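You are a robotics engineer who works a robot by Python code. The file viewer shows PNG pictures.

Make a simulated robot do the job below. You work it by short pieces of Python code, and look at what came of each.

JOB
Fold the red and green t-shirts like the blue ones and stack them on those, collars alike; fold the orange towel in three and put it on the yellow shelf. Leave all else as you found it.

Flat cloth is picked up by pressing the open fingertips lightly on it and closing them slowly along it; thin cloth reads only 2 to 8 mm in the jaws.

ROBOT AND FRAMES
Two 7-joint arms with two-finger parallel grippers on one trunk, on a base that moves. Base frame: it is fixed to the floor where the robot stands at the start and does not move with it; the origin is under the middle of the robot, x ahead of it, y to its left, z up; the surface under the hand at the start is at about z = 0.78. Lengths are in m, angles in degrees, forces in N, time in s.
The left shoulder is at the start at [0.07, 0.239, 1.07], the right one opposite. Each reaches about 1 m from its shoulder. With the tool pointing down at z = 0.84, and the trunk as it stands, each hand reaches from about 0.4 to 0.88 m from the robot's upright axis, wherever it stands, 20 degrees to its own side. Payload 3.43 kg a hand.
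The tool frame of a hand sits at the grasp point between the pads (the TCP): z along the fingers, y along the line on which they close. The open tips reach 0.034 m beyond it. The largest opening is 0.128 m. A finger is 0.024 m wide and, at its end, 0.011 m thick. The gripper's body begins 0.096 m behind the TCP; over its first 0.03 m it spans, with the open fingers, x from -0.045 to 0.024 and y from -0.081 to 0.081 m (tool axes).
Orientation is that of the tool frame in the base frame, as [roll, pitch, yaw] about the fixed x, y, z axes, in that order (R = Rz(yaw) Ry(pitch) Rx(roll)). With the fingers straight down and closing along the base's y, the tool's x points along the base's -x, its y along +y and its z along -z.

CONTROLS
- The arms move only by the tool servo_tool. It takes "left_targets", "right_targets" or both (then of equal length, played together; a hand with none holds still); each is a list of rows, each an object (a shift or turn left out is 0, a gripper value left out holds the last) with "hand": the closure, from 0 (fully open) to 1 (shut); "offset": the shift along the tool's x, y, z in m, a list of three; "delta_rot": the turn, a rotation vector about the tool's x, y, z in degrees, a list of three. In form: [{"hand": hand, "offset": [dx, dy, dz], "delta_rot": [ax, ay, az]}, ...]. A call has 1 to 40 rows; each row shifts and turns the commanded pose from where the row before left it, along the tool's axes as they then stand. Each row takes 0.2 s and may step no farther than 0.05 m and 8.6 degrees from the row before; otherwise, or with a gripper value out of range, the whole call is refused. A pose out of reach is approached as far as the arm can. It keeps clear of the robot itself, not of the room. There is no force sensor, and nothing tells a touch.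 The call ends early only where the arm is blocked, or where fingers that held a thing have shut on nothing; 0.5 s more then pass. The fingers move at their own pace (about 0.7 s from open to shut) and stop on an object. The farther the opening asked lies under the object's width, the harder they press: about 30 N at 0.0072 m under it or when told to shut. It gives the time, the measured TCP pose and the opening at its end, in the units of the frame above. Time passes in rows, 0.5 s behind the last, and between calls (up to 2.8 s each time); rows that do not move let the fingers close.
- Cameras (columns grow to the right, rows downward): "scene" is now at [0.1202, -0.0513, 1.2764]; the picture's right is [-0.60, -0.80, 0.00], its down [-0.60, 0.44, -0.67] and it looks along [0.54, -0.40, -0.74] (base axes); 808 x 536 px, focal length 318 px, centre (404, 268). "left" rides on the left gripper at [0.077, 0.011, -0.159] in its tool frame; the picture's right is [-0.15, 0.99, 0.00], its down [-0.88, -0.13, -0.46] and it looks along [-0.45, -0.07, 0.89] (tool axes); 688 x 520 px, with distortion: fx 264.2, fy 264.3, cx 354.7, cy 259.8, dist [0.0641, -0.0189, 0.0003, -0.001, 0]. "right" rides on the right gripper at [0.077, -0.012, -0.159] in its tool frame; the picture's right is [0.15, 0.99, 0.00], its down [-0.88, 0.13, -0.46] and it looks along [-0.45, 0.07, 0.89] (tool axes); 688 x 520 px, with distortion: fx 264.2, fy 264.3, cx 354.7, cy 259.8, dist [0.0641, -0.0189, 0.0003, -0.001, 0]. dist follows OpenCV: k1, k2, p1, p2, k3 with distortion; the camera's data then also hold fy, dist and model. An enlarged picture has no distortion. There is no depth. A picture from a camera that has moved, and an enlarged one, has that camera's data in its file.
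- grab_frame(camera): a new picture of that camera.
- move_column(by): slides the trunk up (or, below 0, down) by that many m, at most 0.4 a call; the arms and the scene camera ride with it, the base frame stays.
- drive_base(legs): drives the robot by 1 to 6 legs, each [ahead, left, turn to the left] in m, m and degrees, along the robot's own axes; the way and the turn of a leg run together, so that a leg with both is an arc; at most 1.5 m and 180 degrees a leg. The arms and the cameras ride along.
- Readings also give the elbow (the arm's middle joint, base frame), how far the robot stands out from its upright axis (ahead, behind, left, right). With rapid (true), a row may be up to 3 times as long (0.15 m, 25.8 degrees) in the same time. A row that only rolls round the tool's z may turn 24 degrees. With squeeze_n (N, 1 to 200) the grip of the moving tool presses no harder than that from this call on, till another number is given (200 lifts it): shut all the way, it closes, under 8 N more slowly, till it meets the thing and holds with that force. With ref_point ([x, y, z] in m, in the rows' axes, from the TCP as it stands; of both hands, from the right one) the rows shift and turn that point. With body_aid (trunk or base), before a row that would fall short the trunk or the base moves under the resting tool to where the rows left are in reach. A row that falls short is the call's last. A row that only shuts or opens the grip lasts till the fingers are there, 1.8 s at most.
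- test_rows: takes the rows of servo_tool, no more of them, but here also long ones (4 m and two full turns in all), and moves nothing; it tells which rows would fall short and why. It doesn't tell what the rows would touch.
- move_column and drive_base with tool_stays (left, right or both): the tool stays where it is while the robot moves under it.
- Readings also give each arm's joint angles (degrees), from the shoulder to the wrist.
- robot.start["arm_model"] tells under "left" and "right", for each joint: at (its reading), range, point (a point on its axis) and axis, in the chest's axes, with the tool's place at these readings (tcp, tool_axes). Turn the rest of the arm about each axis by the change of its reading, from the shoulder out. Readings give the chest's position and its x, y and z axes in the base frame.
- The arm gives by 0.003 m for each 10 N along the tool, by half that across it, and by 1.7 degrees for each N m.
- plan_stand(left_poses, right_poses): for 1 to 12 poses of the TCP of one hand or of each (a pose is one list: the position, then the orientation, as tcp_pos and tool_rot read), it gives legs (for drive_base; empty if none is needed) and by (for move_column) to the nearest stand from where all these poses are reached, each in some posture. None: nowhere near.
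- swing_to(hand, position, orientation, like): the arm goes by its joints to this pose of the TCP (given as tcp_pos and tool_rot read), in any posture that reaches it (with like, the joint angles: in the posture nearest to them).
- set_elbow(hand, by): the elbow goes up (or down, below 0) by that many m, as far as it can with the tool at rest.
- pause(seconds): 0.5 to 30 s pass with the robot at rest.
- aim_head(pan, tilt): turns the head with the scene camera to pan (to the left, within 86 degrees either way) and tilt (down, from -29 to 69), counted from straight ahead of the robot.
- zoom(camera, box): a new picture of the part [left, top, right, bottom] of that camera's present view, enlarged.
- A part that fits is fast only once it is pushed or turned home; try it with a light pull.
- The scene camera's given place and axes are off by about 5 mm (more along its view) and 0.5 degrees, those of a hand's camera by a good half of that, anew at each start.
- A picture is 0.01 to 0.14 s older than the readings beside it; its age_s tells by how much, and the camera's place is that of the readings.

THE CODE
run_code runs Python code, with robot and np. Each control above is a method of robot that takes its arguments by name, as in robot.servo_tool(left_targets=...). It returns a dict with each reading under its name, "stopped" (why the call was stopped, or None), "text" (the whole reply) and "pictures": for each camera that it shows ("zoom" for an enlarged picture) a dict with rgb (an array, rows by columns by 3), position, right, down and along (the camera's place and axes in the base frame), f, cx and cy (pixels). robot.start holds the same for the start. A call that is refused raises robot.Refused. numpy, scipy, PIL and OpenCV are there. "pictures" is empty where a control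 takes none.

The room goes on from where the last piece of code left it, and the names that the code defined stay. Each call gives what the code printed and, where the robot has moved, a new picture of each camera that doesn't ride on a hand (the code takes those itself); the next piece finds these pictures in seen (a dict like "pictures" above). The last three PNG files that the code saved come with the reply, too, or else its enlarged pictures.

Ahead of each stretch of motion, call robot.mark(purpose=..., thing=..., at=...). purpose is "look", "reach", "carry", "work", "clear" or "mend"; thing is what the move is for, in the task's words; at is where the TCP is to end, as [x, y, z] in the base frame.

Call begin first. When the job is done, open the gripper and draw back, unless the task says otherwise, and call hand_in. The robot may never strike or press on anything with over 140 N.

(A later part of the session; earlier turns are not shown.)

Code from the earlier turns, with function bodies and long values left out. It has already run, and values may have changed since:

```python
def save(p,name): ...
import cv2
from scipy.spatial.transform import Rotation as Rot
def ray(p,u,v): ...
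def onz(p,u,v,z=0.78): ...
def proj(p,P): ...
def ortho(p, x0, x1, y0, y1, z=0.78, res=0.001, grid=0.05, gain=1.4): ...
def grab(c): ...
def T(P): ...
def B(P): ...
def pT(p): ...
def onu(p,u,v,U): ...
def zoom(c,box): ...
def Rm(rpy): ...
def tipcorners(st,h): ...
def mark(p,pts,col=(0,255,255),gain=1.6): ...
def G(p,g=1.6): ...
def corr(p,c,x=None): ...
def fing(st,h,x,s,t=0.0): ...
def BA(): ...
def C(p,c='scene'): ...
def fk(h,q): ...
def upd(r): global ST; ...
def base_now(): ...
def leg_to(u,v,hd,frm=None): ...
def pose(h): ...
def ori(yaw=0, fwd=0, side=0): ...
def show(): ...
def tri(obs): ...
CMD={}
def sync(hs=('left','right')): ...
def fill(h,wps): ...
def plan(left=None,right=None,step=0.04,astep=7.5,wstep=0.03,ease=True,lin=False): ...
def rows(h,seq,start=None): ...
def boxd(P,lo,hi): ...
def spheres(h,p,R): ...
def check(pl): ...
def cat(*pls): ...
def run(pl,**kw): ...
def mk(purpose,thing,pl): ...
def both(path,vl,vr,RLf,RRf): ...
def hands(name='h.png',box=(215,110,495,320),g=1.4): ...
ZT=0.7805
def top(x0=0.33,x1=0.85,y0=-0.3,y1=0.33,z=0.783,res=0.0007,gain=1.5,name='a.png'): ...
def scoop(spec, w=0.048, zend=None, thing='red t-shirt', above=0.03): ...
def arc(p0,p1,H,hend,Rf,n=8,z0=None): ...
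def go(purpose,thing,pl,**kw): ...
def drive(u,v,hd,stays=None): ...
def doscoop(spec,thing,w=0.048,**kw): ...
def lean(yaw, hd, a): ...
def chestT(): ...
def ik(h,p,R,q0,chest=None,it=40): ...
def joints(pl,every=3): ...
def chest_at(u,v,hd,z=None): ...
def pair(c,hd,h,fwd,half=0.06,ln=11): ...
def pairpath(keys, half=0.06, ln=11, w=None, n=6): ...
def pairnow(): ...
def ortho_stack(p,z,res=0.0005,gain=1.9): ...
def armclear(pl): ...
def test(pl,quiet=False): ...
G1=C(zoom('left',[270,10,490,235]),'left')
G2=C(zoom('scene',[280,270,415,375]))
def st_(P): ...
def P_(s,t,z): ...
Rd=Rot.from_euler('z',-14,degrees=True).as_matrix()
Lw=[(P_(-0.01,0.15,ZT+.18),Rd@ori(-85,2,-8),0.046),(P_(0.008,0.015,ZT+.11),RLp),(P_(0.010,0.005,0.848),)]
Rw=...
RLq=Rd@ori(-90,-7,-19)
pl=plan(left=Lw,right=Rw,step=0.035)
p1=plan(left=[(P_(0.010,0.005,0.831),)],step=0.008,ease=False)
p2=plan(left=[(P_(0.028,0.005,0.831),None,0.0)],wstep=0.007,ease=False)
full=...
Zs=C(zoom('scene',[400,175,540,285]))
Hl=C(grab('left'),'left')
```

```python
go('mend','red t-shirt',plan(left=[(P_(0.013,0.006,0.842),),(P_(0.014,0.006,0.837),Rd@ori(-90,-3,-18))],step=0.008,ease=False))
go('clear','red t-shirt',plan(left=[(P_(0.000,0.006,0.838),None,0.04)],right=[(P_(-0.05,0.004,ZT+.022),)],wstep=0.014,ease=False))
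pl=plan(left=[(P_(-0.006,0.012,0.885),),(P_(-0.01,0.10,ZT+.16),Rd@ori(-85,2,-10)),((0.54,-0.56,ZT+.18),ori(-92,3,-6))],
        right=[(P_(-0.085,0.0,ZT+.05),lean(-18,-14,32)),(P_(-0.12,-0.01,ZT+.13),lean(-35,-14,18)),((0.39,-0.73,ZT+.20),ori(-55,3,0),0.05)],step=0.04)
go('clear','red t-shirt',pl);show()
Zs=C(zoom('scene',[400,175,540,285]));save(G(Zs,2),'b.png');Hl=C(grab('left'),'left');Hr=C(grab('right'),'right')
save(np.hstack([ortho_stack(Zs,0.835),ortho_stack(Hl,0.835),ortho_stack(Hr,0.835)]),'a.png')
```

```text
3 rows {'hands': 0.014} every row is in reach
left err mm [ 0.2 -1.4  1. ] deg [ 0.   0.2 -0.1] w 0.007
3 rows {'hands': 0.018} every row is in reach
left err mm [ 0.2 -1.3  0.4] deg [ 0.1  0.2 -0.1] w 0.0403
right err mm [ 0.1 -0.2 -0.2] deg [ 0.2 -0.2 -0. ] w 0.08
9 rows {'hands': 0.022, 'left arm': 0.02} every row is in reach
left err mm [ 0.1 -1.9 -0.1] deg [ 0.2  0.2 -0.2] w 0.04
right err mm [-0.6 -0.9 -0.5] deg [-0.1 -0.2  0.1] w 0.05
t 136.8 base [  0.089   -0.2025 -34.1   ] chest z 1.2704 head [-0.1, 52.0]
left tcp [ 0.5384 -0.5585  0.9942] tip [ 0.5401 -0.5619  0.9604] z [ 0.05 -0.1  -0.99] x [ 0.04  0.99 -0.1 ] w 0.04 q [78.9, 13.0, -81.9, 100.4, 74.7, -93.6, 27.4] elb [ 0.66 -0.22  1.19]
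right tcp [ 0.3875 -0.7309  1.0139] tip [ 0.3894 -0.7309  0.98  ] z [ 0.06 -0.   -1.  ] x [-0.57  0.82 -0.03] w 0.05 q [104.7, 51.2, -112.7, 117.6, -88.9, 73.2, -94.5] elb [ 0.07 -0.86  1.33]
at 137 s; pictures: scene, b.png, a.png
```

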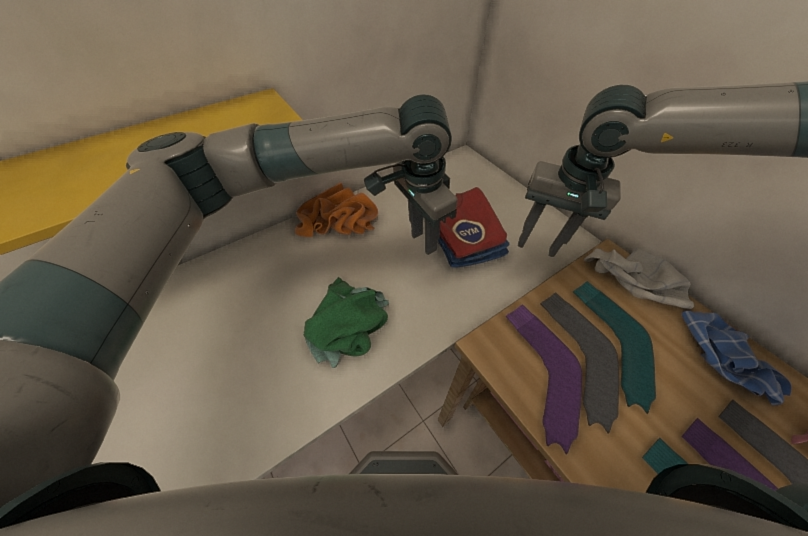

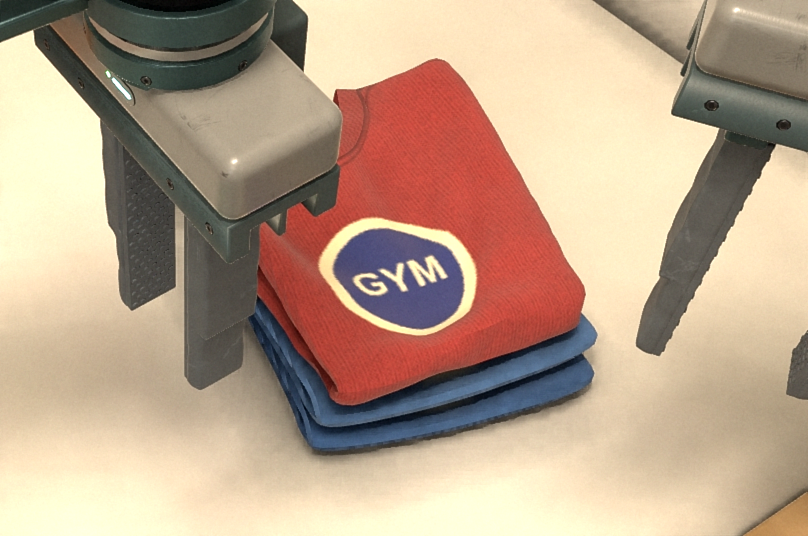

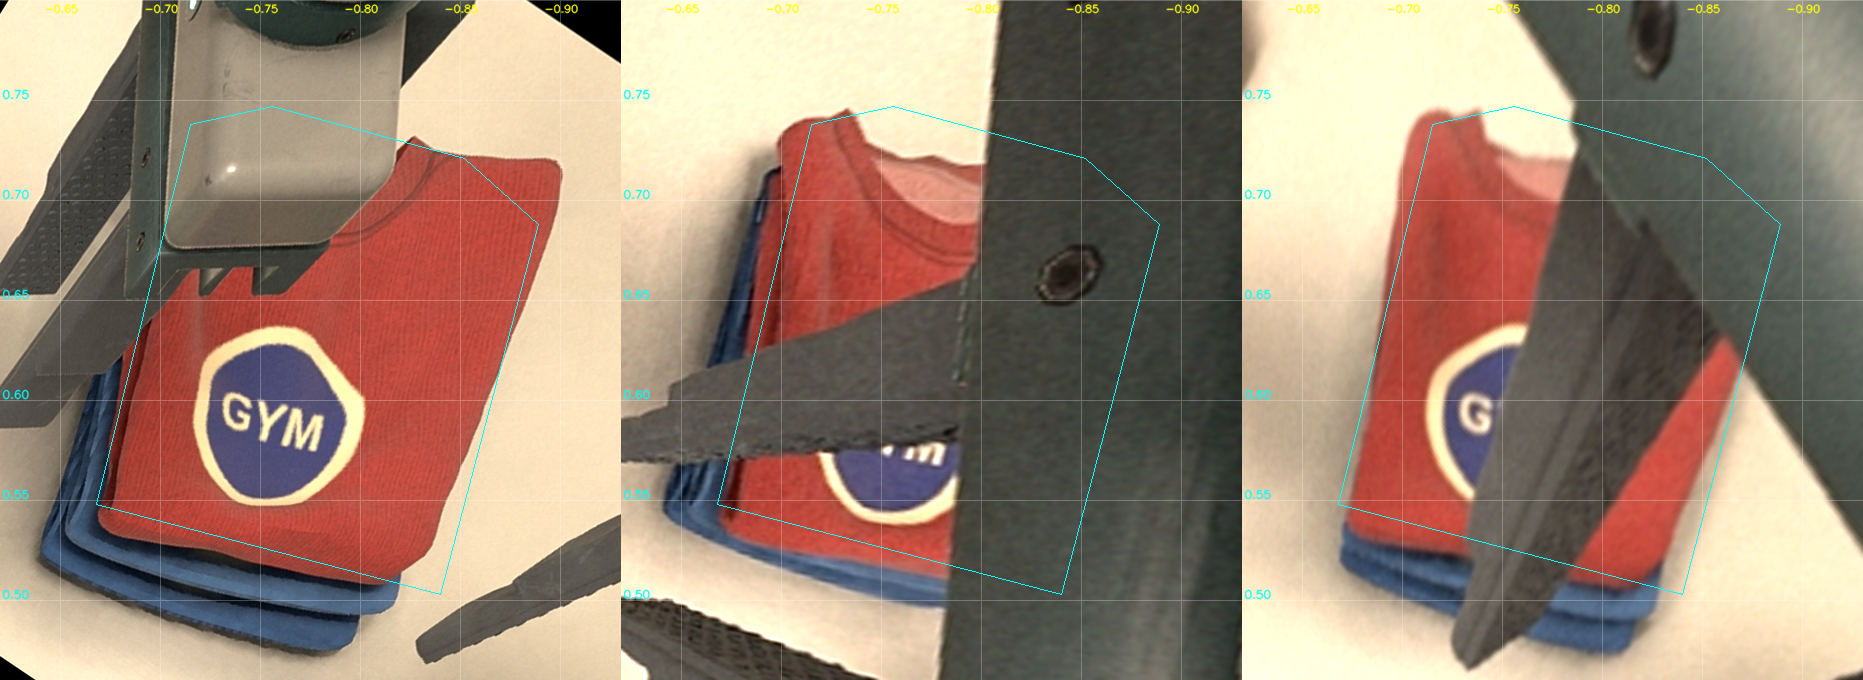

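```python
robot.mark(purpose='reach',thing='green t-shirt',at=B([0.55,-0.38,0.85]).tolist())
drive(0.0,-0.14,0);show()
def look(cam,x0,x1,y0,y1,z=0.8,z2=None):
    s=C(grab(cam),cam);uv=proj(s,np.array([[a,b,c] for a in(x0,x1) for b in(y0,y1) for c in (z,z if z2 is None else z2)]));H,W=s['rgb'].shape[:2]
    lo=np.clip(uv.min(0),0,[W-20,H-20]);hi=np.clip(uv.max(0),lo+20,[W,H]);return C(zoom(cam,[*lo,*hi]),cam)
def AG(p,target=215):
    im=p['rgb'] if isinstance(p,dict) else p
    return np.clip(im*(target/np.percentile(im.max(2),97)),0,255).astype(np.uint8)
def big(p,k=1.5,target=235): return cv2.resize(AG(p,target),None,fx=k,fy=k,interpolation=cv2.INTER_CUBIC)
V={c:look(c,0.45,0.69,-0.49,-0.24) for c in('scene','left','right')}
save(big(V['scene']),'a.png');save(big(V['right'],1.7),'b.png');save(np.hstack([AG(grab('left')),AG(grab('right'))]),'h.png')
```

```text
base [-0.0021 -0.1369 -0.4   ]
t 139.3 base [-0.0021 -0.1369 -0.4   ] chest z 1.2704 head [-0.1, 52.0]
left tcp [ 0.5701 -0.1833  0.9945] tip [ 0.5734 -0.1852  0.9607] z [ 0.1  -0.06 -0.99] x [-0.52  0.85 -0.1 ] w 0.04 q [78.9, 13.1, -81.9, 100.5, 74.7, -93.6, 27.5] elb [0.49 0.16 1.19]
right tcp [ 0.5411 -0.4108  1.0143] tip [ 0.5427 -0.4098  0.9804] z [ 0.05  0.03 -1.  ] x [-0.93  0.36 -0.03] w 0.05 q [104.7, 51.2, -112.7, 117.6, -88.9, 73.2, -94.5] elb [ 0.35 -0.7   1.33]
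at 139 s; pictures: scene, a.png, b.png, h.png
```

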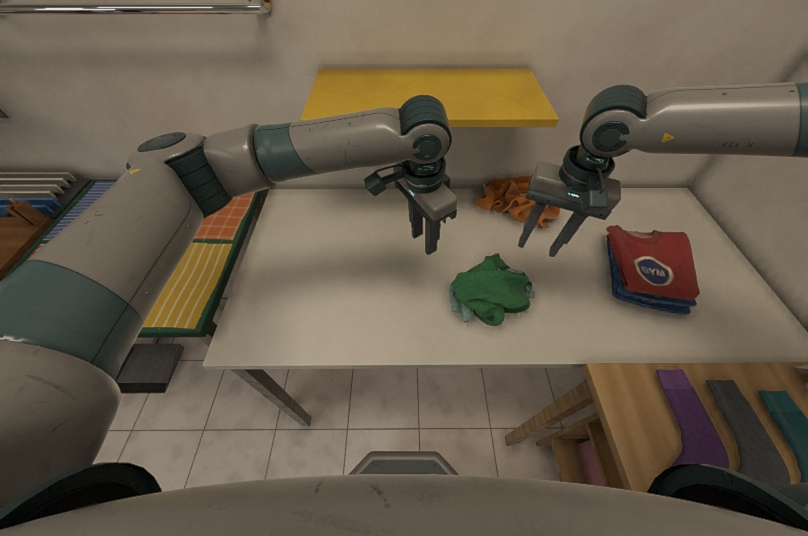

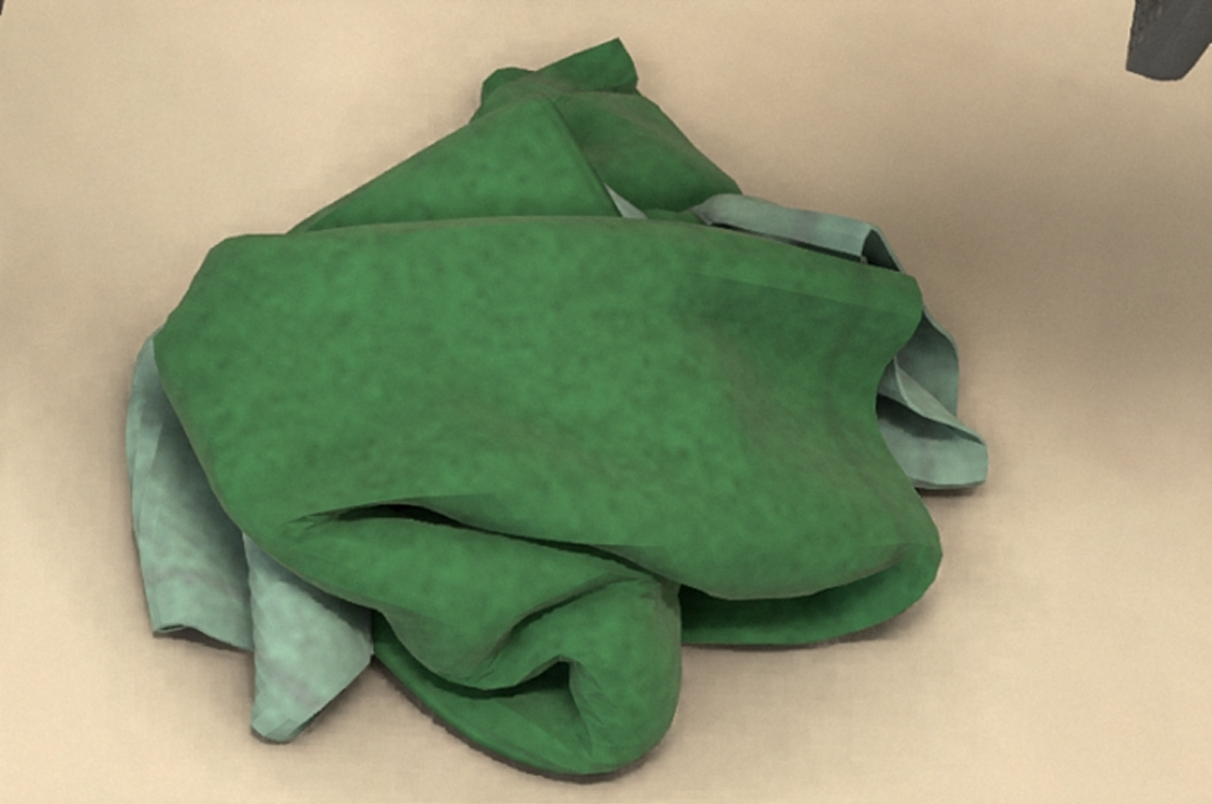

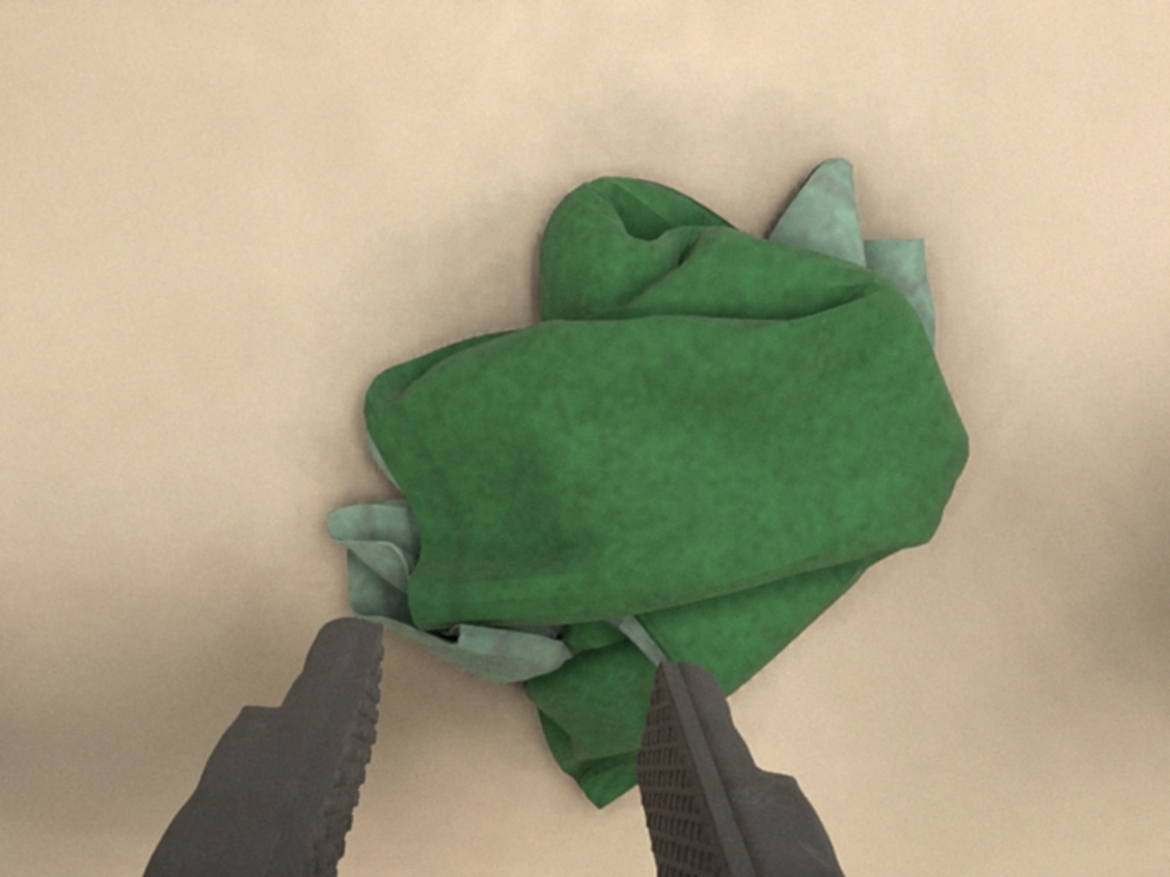

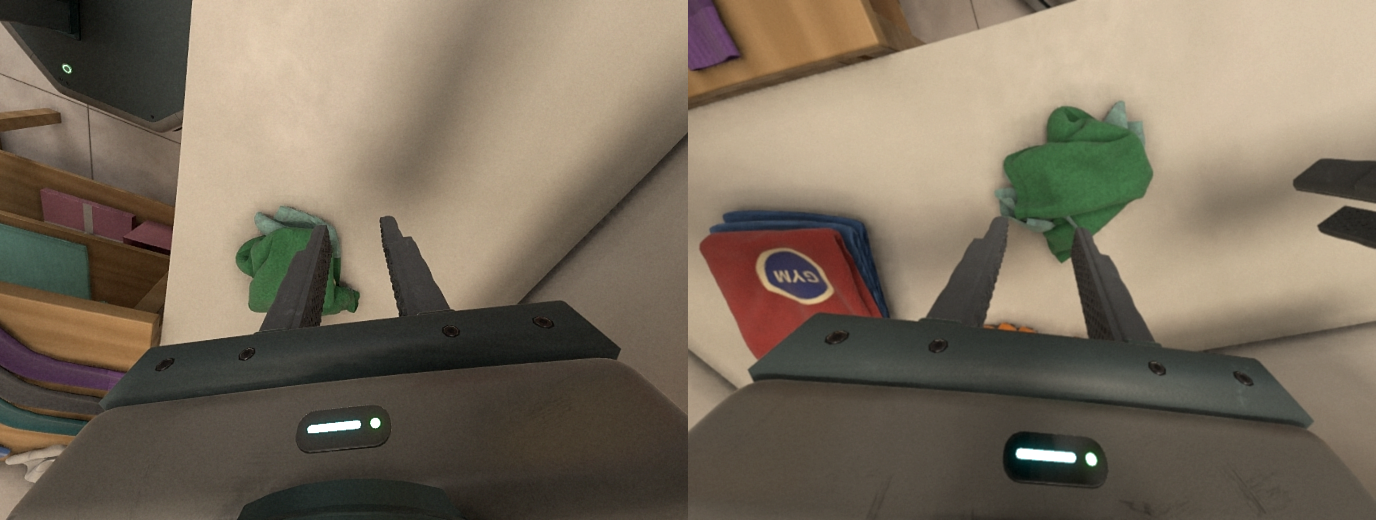

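```python
print(tri([(V['scene'],(155/1.5,632/1.5)),(V['right'],(923/1.7,239/1.7)),(G1,(341/1.8,127/1.8))]))
print('B tip',tri([(V['scene'],(272/1.5,735/1.5)),(V['right'],(838/1.7,160/1.7)),(G1,(266/1.8,245/1.8))]))
print('apex',tri([(V['scene'],(552/1.5,100/1.5)),(G1,(831/1.8,469/1.8)),(G2,(513/1.6,163/1.6))]))
Vl=look('left',0.45,0.62,-0.34,-0.24);save(big(Vl,1.5),'h.png')
save(np.hstack([ortho(p,0.44,0.62,-0.36,-0.21,0.787,0.0003,grid=0.02,gain=1.7) for p in(V['scene'],Vl,G1)]),'a.png')
```

```text
(array([ 0.5051, -0.2601,  0.7835]), [array([ 1.2, -0.5]), array([-0.7, -1.8]), array([ 1.3, -2.2])])
B tip (array([ 0.4776, -0.2846,  0.7835]), [array([-1.2, -0.9]), array([ 0.5, -1.2]), array([0.8, 1.6])])
apex (array([ 0.6199, -0.3606,  0.8464]), [array([-1.1, -0.3]), array([-0. , -2.3]), array([ 2.9, -1.2])])
at 139 s; pictures: h.png, a.png
```

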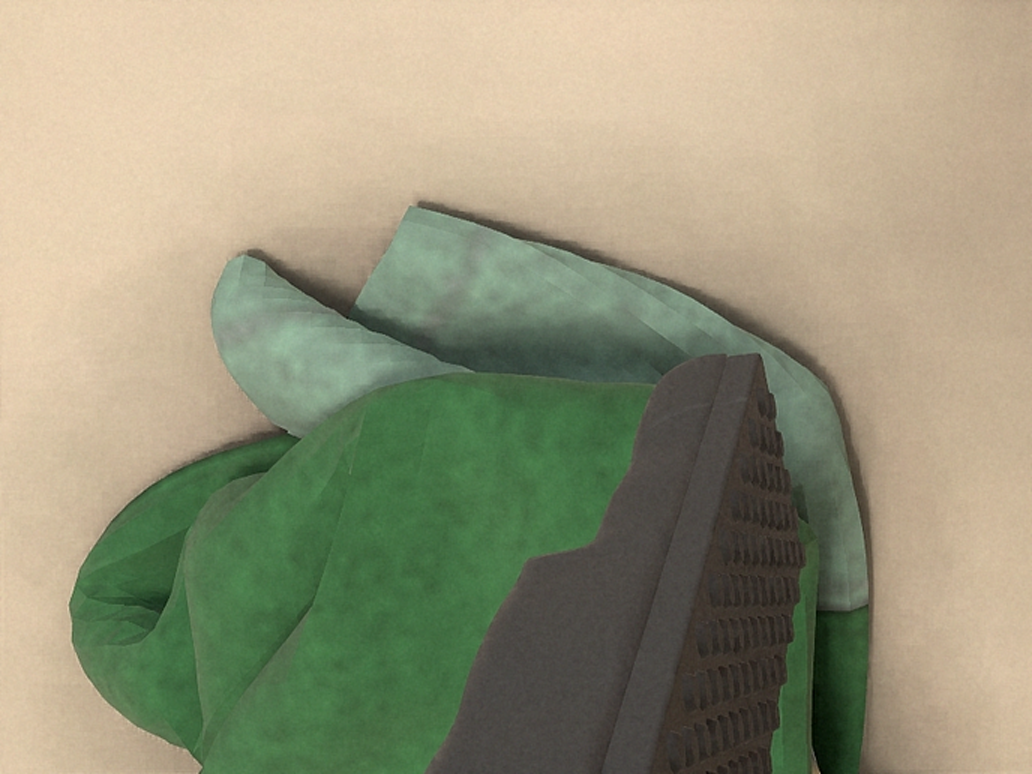

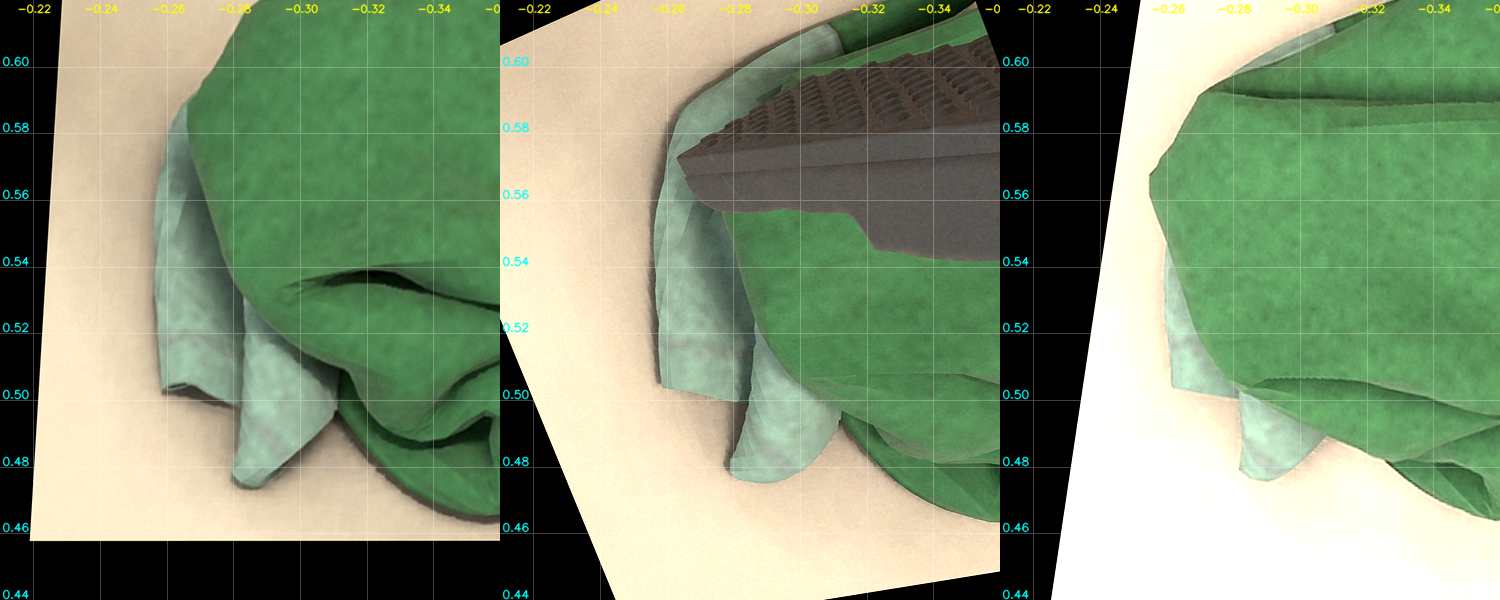

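```python
def seq(*specs):
    keep={h:list(v) for h,v in CMD.items()};pls=[]
    for wp,k in specs:
        p=plan(**wp,**k);pls.append(p)
        for h in p: CMD[h]=list(p[h][-1])
    CMD.update(keep);return cat(*pls)
def hold(pl,n=1):
    for h in pl: pl[h]+= [pl[h][-1]]*n
    return pl
R_=ori(-90,2)
pl=seq((dict(left=[((0.525,-0.235,ZT+.07),R_,0.046),((0.513,-0.252,ZT+.015),),((0.512,-0.266,ZT+.006),)]),dict(step=0.035)),
       (dict(left=[((0.512,-0.266,0.779),)]),dict(step=0.006,ease=False)),
       (dict(left=[((0.532,-0.266,0.7785),None,0.0)]),dict(wstep=0.0065,ease=False)))
go('reach','green t-shirt',hold(pl))
save(AG(zoom('left',[230,120,480,310])),'h.png')
up=plan(left=[((0.52,-0.245,ZT+.10),ori(-90,5)),((0.53,-0.20,ZT+.30),ori(-90,20)),((0.55,-0.10,ZT+.50),ori(-90,35)),((0.56,-0.06,ZT+.58),ori(-90,40))],
        right=[((0.53,-0.43,ZT+.20),),((0.50,-0.46,ZT+.21),),((0.47,-0.48,ZT+.21),),((0.45,-0.48,ZT+.21),ori(-30,5),0.07)],step=0.04)
joints(up,4);test(up)
```

```text
19 rows {'left shelf': 0.091, 'hands': 0.042} every row is in reach
left err mm [-1.1 -1.   3.2] deg [-0.1 -0.1 -0.1] w 0.0065
left 0 [ 0.53 -0.26  0.8 ] [ 69.   1. -94.  86.  67. -84.  -2.] err 0.000 elb [0.47 0.07 1.11]
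left 4 [ 0.52 -0.23  0.95] [ 81.   6. -88. 105.  71. -95.   8.] err 0.000 elb [0.49 0.11 1.2 ]
left 8 [ 0.53 -0.19  1.1 ] [  94.    9.  -80.  115.   76. -103.   13.] err 0.000 elb [0.5  0.14 1.3 ]
left 12 [ 0.55 -0.12  1.24] [ 105.   18.  -72.  120.   82. -109.    9.] err 0.000 elb [0.47 0.2  1.39]
left 16 [ 0.56 -0.06  1.36] [ 114.   25.  -66.  117.   84. -112.   -2.] err 0.000 elb [0.43 0.25 1.45]
right 0 [ 0.54 -0.41  0.98] [ 104.   52. -113.  117.  -89.   73.  -96.] err 0.000 elb [ 0.35 -0.7   1.33]
right 4 [ 0.52 -0.44  0.98] [ 106.   57. -114.  120.  -89.   74.  -97.] err 0.000 elb [ 0.32 -0.72  1.33]
right 8 [ 0.5  -0.46  0.99] [ 107.   61. -114.  124.  -89.   75.  -98.] err 0.000 elb [ 0.29 -0.74  1.33]
right 12 [ 0.48 -0.48  0.99] [ 108.   65. -114.  127.  -90.   76.  -99.] err 0.000 elb [ 0.27 -0.76  1.32]
right 16 [ 0.45 -0.48  0.99] [ 109.   67. -115.  133.  -95.   77.  -85.] err 0.000 elb [ 0.25 -0.76  1.32]
17 rows {'hands': 0.038} every row is in reach
at 143 s; pictures: scene, h.png
```

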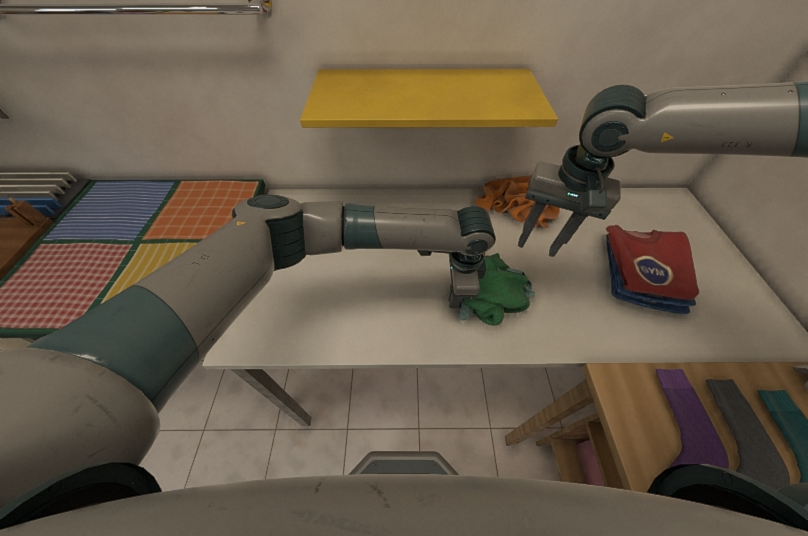

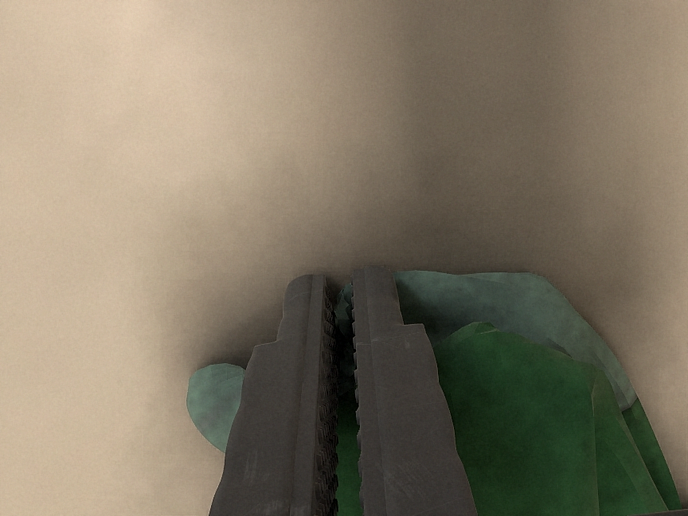

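```python
up=plan(left=[((0.515,-0.245,ZT+.10),ori(-90,5)),((0.52,-0.21,ZT+.30),ori(-90,18,-12)),((0.53,-0.15,ZT+.50),ori(-90,28,-25)),((0.53,-0.12,ZT+.58),ori(-90,30,-28))],
        right=[((0.53,-0.43,ZT+.20),),((0.51,-0.44,ZT+.21),ori(-45,3,5)),((0.49,-0.44,ZT+.22),ori(-75,3,18)),((0.48,-0.44,ZT+.23),ori(-90,3,30),0.07)],step=0.04)
joints(up,5);go('work','green t-shirt',up);show()
save(big(look('scene',0.42,0.64,-0.3,0.06,0.78,1.36),1.7),'a.png');save(np.hstack([big(grab('left'),1.3),big(grab('right'),1.3)]),'h.png')
```

```text
left 0 [ 0.53 -0.26  0.8 ] [ 69.   1. -95.  86.  67. -84.  -2.] err 0.000 elb [0.47 0.07 1.11]
left 5 [ 0.52 -0.23  0.99] [ 82.  10. -84. 111.  71. -93.  11.] err 0.000 elb [0.49 0.14 1.21]
left 10 [ 0.53 -0.18  1.18] [ 94.  19. -69. 123.  79. -95.  16.] err 0.000 elb [0.48 0.21 1.31]
left 15 [ 0.53 -0.12  1.35] [105.  28. -55. 120.  89. -97.  12.] err 0.000 elb [0.45 0.27 1.39]
left 16 [ 0.53 -0.12  1.36] [105.  28. -55. 119.  90. -97.  11.] err 0.000 elb [0.44 0.28 1.39]
right 0 [ 0.54 -0.41  0.98] [ 104.   52. -113.  117.  -89.   73.  -96.] err 0.000 elb [ 0.35 -0.7   1.33]
right 5 [ 0.52 -0.44  0.98] [ 105.   57. -113.  120.  -88.   73.  -85.] err 0.000 elb [ 0.32 -0.72  1.33]
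right 10 [ 0.5  -0.44  0.99] [ 106.   63. -112.  122.  -83.   69.  -65.] err 0.000 elb [ 0.28 -0.75  1.32]
right 15 [ 0.48 -0.44  1.01] [ 103.   74. -110.  121.  -71.   61.  -52.] err 0.000 elb [ 0.21 -0.78  1.29]
right 16 [ 0.48 -0.44  1.01] [ 103.   75. -110.  120.  -69.   60.  -52.] err 0.000 elb [ 0.21 -0.79  1.29]
17 rows {'hands': 0.039} every row is in reach
left err mm [ 0.3 -0.   0.4] deg [ 0.3  0.1 -0.1] w 0.0025
right err mm [ 0.6 -0.8  0.1] deg [-0.1 -0.1 -0. ] w 0.0703
t 147.4 base [-0.0021 -0.137  -0.4   ] chest z 1.269 head [-0.1, 52.0]
left tcp [ 0.5134 -0.1063  1.387 ] tip [ 0.5303 -0.12    1.3609] z [ 0.5  -0.4  -0.77] x [ 0.    0.89 -0.46] w 0.0025 q [105.7, 28.0, -53.9, 118.9, 90.6, -97.6, 11.1] elb [0.44 0.28 1.39]
right tcp [ 0.4787 -0.4577  1.04  ] tip [ 0.4806 -0.4408  1.0106] z [ 0.05  0.5  -0.87] x [-0.    0.87  0.5 ] w 0.0703 q [104.2, 75.3, -110.7, 121.2, -69.4, 59.6, -51.3] elb [ 0.2  -0.79  1.29]
at 149 s; pictures: scene, a.png, h.png
```

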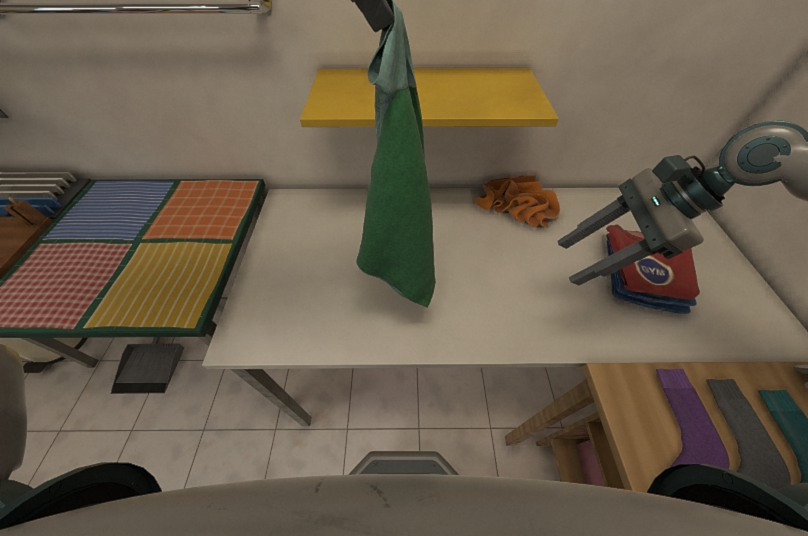

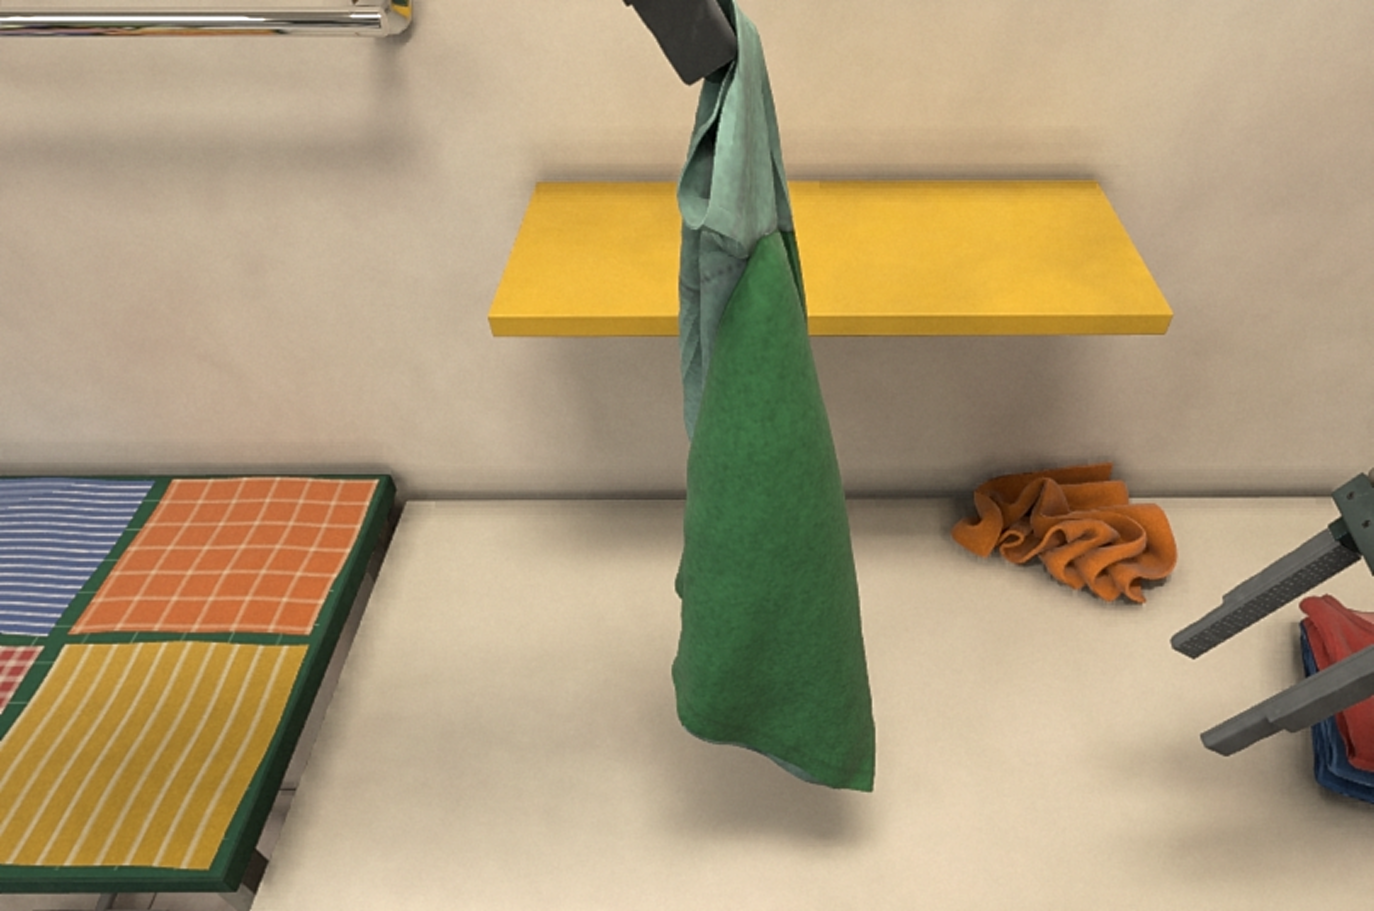

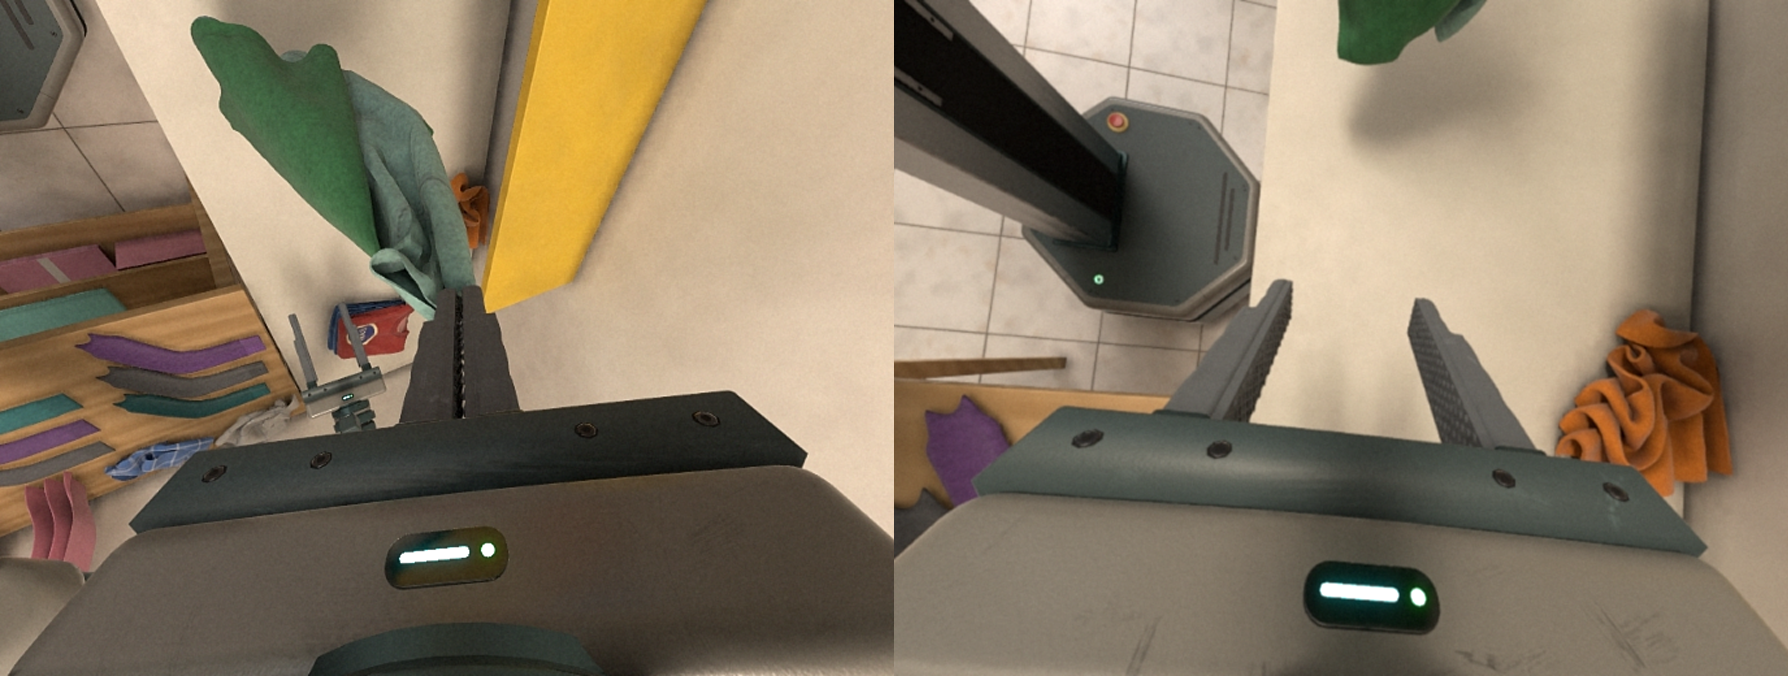

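```python
Vl=C(zoom('left',[130,0,400,260]),'left');Vs=C(zoom('scene',[320,120,480,320]));save(big(Vl,1.7),'h.png');save(big(Vs,1.7),'a.png')
```

```text
at 152 s; pictures: h.png, a.png
```

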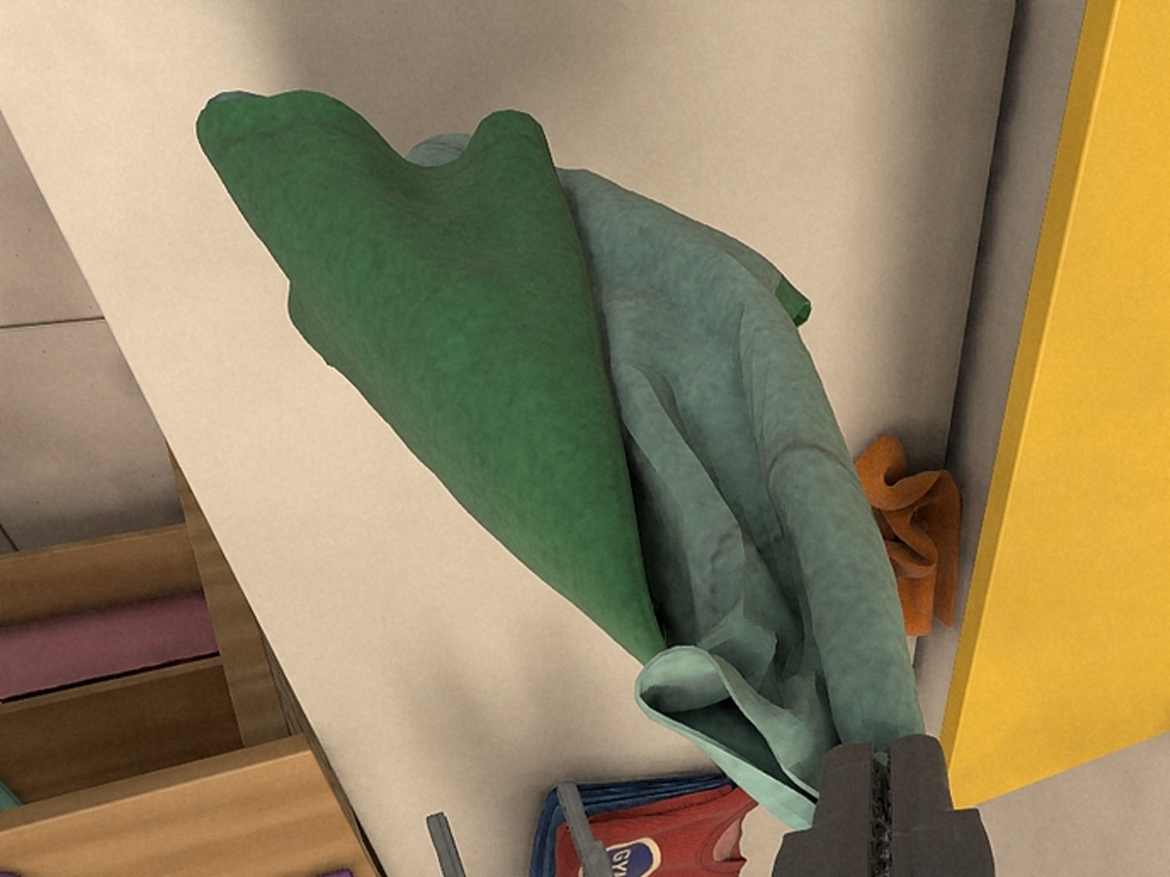

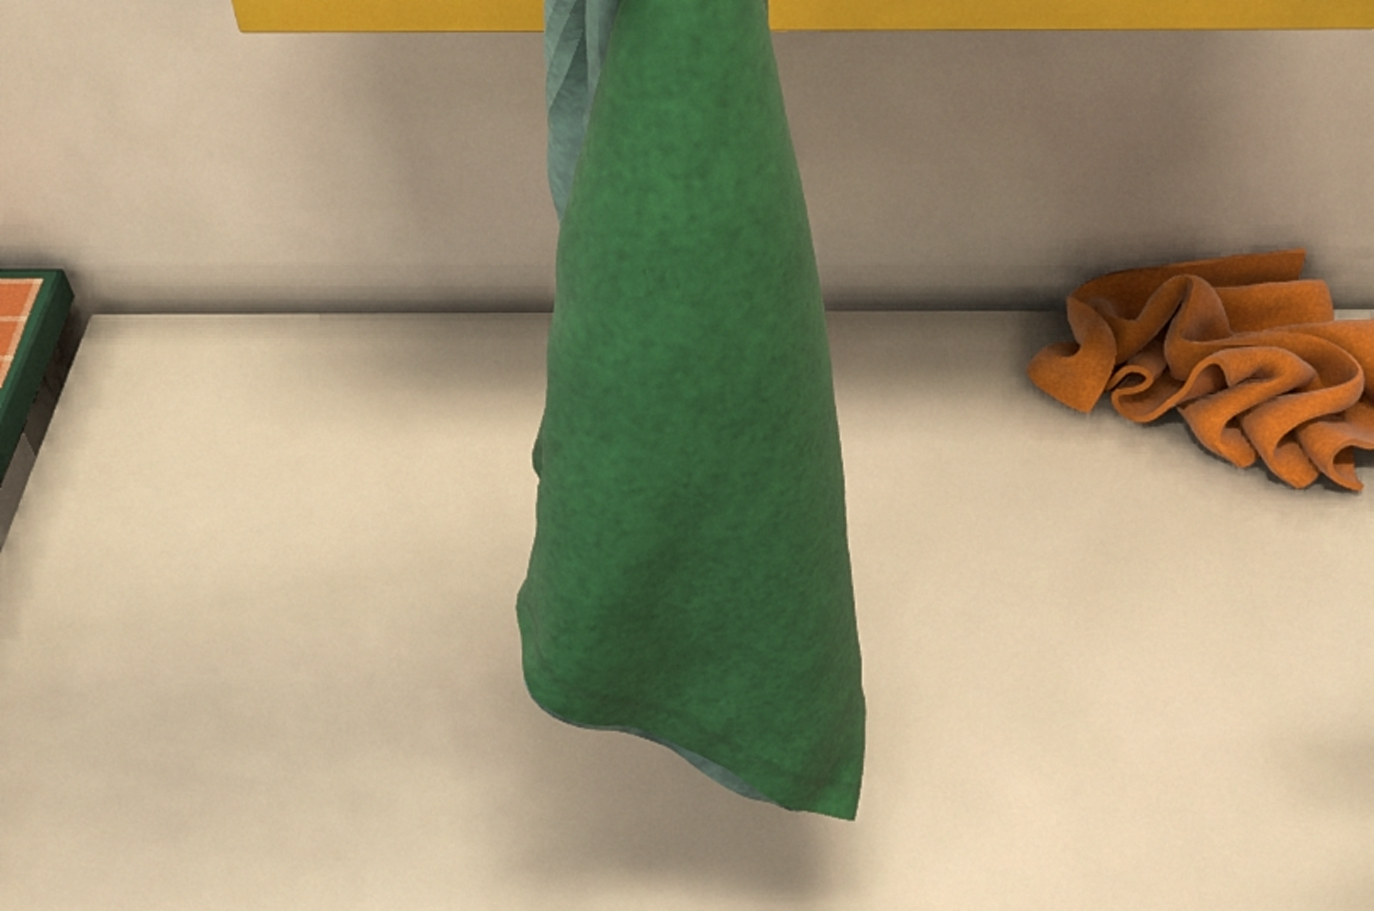

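```python
k=1.7
for n,a,b in (('lobe',(515,112),(518,605)),('lobe alt',(515,112),(535,465)),('near',(232,93),(530,690)),('near2',(305,92),(518,605)),('H2',(330,366),(855,820)),('collar',(808,315),(535,465))):
    print(n,tri([(Vl,(a[0]/k,a[1]/k)),(Vs,(b[0]/k,b[1]/k))]))
for z in (1.05,1.0,0.95,0.9,0.85): print(z,onz(Vl,515/k,112/k,z),proj(Vs,onz(Vl,515/k,112/k,z))*k,onz(Vl,440/k,135/k,z))
```

```text
lobe (array([ 0.5592, -0.0742,  0.9642]), [array([-25.2, -32.3]), array([ 21.5, -17.4])])
lobe alt (array([ 0.553 , -0.0736,  1.0417]), [array([-0.6, -1. ]), array([ 0.6, -0.4])])
near (array([ 0.4654, -0.0745,  1.0046]), [array([-1.2, -1.4]), array([ 1. , -0.6])])
near2 (array([ 0.4868, -0.0698,  1.0308]), [array([0.5, 0.7]), array([-0.5,  0.3])])
H2 (array([ 0.4714, -0.2122,  0.8941]), [array([-0.2, -0.3]), array([ 0.2, -0.2])])
collar (array([ 0.6088, -0.1017,  1.0599]), [array([-73.8, -63.3]), array([ 42.5, -73.5])])
1.05 [ 0.5512 -0.0721  1.05  ] [530.1823 452.9578] [ 0.5238 -0.0779  1.05  ]
1.0 [ 0.5638 -0.0839  1.    ] [570.4292 514.4257] [ 0.5331 -0.0904  1.    ]
0.95 [ 0.5763 -0.0958  0.95  ] [605.0848 567.3541] [ 0.5424 -0.1029  0.95  ]
0.9 [ 0.5888 -0.1076  0.9   ] [635.2386 613.4071] [ 0.5518 -0.1154  0.9   ]
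0.85 [ 0.6014 -0.1194  0.85  ] [661.7143 653.8427] [ 0.5611 -0.1279  0.85  ]
at 152 s; pictures: none, as the robot has not moved
```

```python
def Rz_(a): return Rot.from_euler('z',a,degrees=True).as_matrix()
RL0=CMD['left'][1].copy()
def horiz(hd,side): return Rz_(hd-90)@ori(-90,0,side)
pl=plan(left=[((0.545,-0.09,ZT+.58),RL0@Rz_(-75)),((0.56,-0.06,ZT+.58),RL0@Rz_(-150))],
        right=[((0.45,-0.36,ZT+.24),horiz(72,52)),((0.44,-0.25,ZT+.27),horiz(55,72),0.05)],step=0.04,astep=8)
joints(pl,3);test(pl)
```

```text
left 0 [ 0.53 -0.12  1.36] [105.  28. -54. 118.  90. -97.  15.] err 0.000 elb [0.44 0.28 1.39]
left 3 [ 0.54 -0.11  1.36] [105.  29. -54. 118.  90. -97.  37.] err 0.000 elb [0.44 0.28 1.39]
left 6 [ 0.54 -0.1   1.36] [104.  30. -54. 118.  90. -97.  59.] err 0.000 elb [0.44 0.29 1.38]
left 9 [ 0.55 -0.09  1.36] [104.  32. -53. 118.  91. -97.  82.] err 0.000 elb [0.43 0.3  1.38]
left 12 [ 0.55 -0.08  1.36] [104.  33. -53. 117.  91. -97. 104.] err 0.000 elb [0.43 0.31 1.38]
left 15 [ 0.55 -0.07  1.36] [103.  34. -53. 117.  91. -97. 126.] err 0.000 elb [0.43 0.32 1.37]
left 18 [ 0.56 -0.06  1.36] [103.  35. -53. 116.  91. -96. 148.] err 0.000 elb [0.42 0.32 1.37]
left 19 [ 0.56 -0.06  1.36] [103.  35. -53. 116.  91. -96. 151.] err 0.000 elb [0.42 0.32 1.37]
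right 0 [ 0.48 -0.44  1.01] [ 103.   76. -111.  121.  -69.   58.  -51.] err 0.000 elb [ 0.2  -0.79  1.29]
right 3 [ 0.47 -0.41  1.01] [ 101.   79. -111.  125.  -67.   50.  -49.] err 0.000 elb [ 0.18 -0.79  1.28]
right 6 [ 0.46 -0.39  1.02] [  99.   81. -112.  129.  -67.   41.  -45.] err 0.000 elb [ 0.16 -0.8   1.27]
right 9 [ 0.45 -0.36  1.02] [  96.   82. -113.  133.  -69.   31.  -41.] err 0.000 elb [ 0.16 -0.8   1.27]
right 12 [ 0.45 -0.33  1.03] [  95.   82. -116.  139.  -86.   18.  -24.] err 0.000 elb [ 0.16 -0.8   1.26]
right 15 [ 0.44 -0.29  1.04] [  78.   80. -104.  144. -139.   14.   27.] err 0.006 elb [ 0.17 -0.8   1.24]
right 16 [ 0.44 -0.28  1.04] [  68.   79.  -95.  144. -154.   16.   41.] err 0.026 elb [ 0.17 -0.79  1.22]
right 17 [ 0.44 -0.27  1.04] [  58.   77.  -86.  144. -164.   20.   50.] err 0.045 elb [ 0.18 -0.79  1.2 ]
right 18 [ 0.44 -0.26  1.05] [  41.   74.  -69.  144. -164.   24.   48.] err 0.063 elb [ 0.17 -0.78  1.17]
right 19 [ 0.44 -0.25  1.05] [  35.   72.  -62.  144. -164.   26.   47.] err 0.071 elb [ 0.17 -0.78  1.15]
20 rows {} right hand would fall short: row 16, 17, 18, 19, 20 (row 16: joint 4 at its end (1 is at the shoulder); short by 0.005 m and 1.0 degrees; the last pose is in reach with the trunk moved by 0.1 m; with body_aid the robot looks for a place from which the rows are in reach)
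at 153 s; pictures: scene
```

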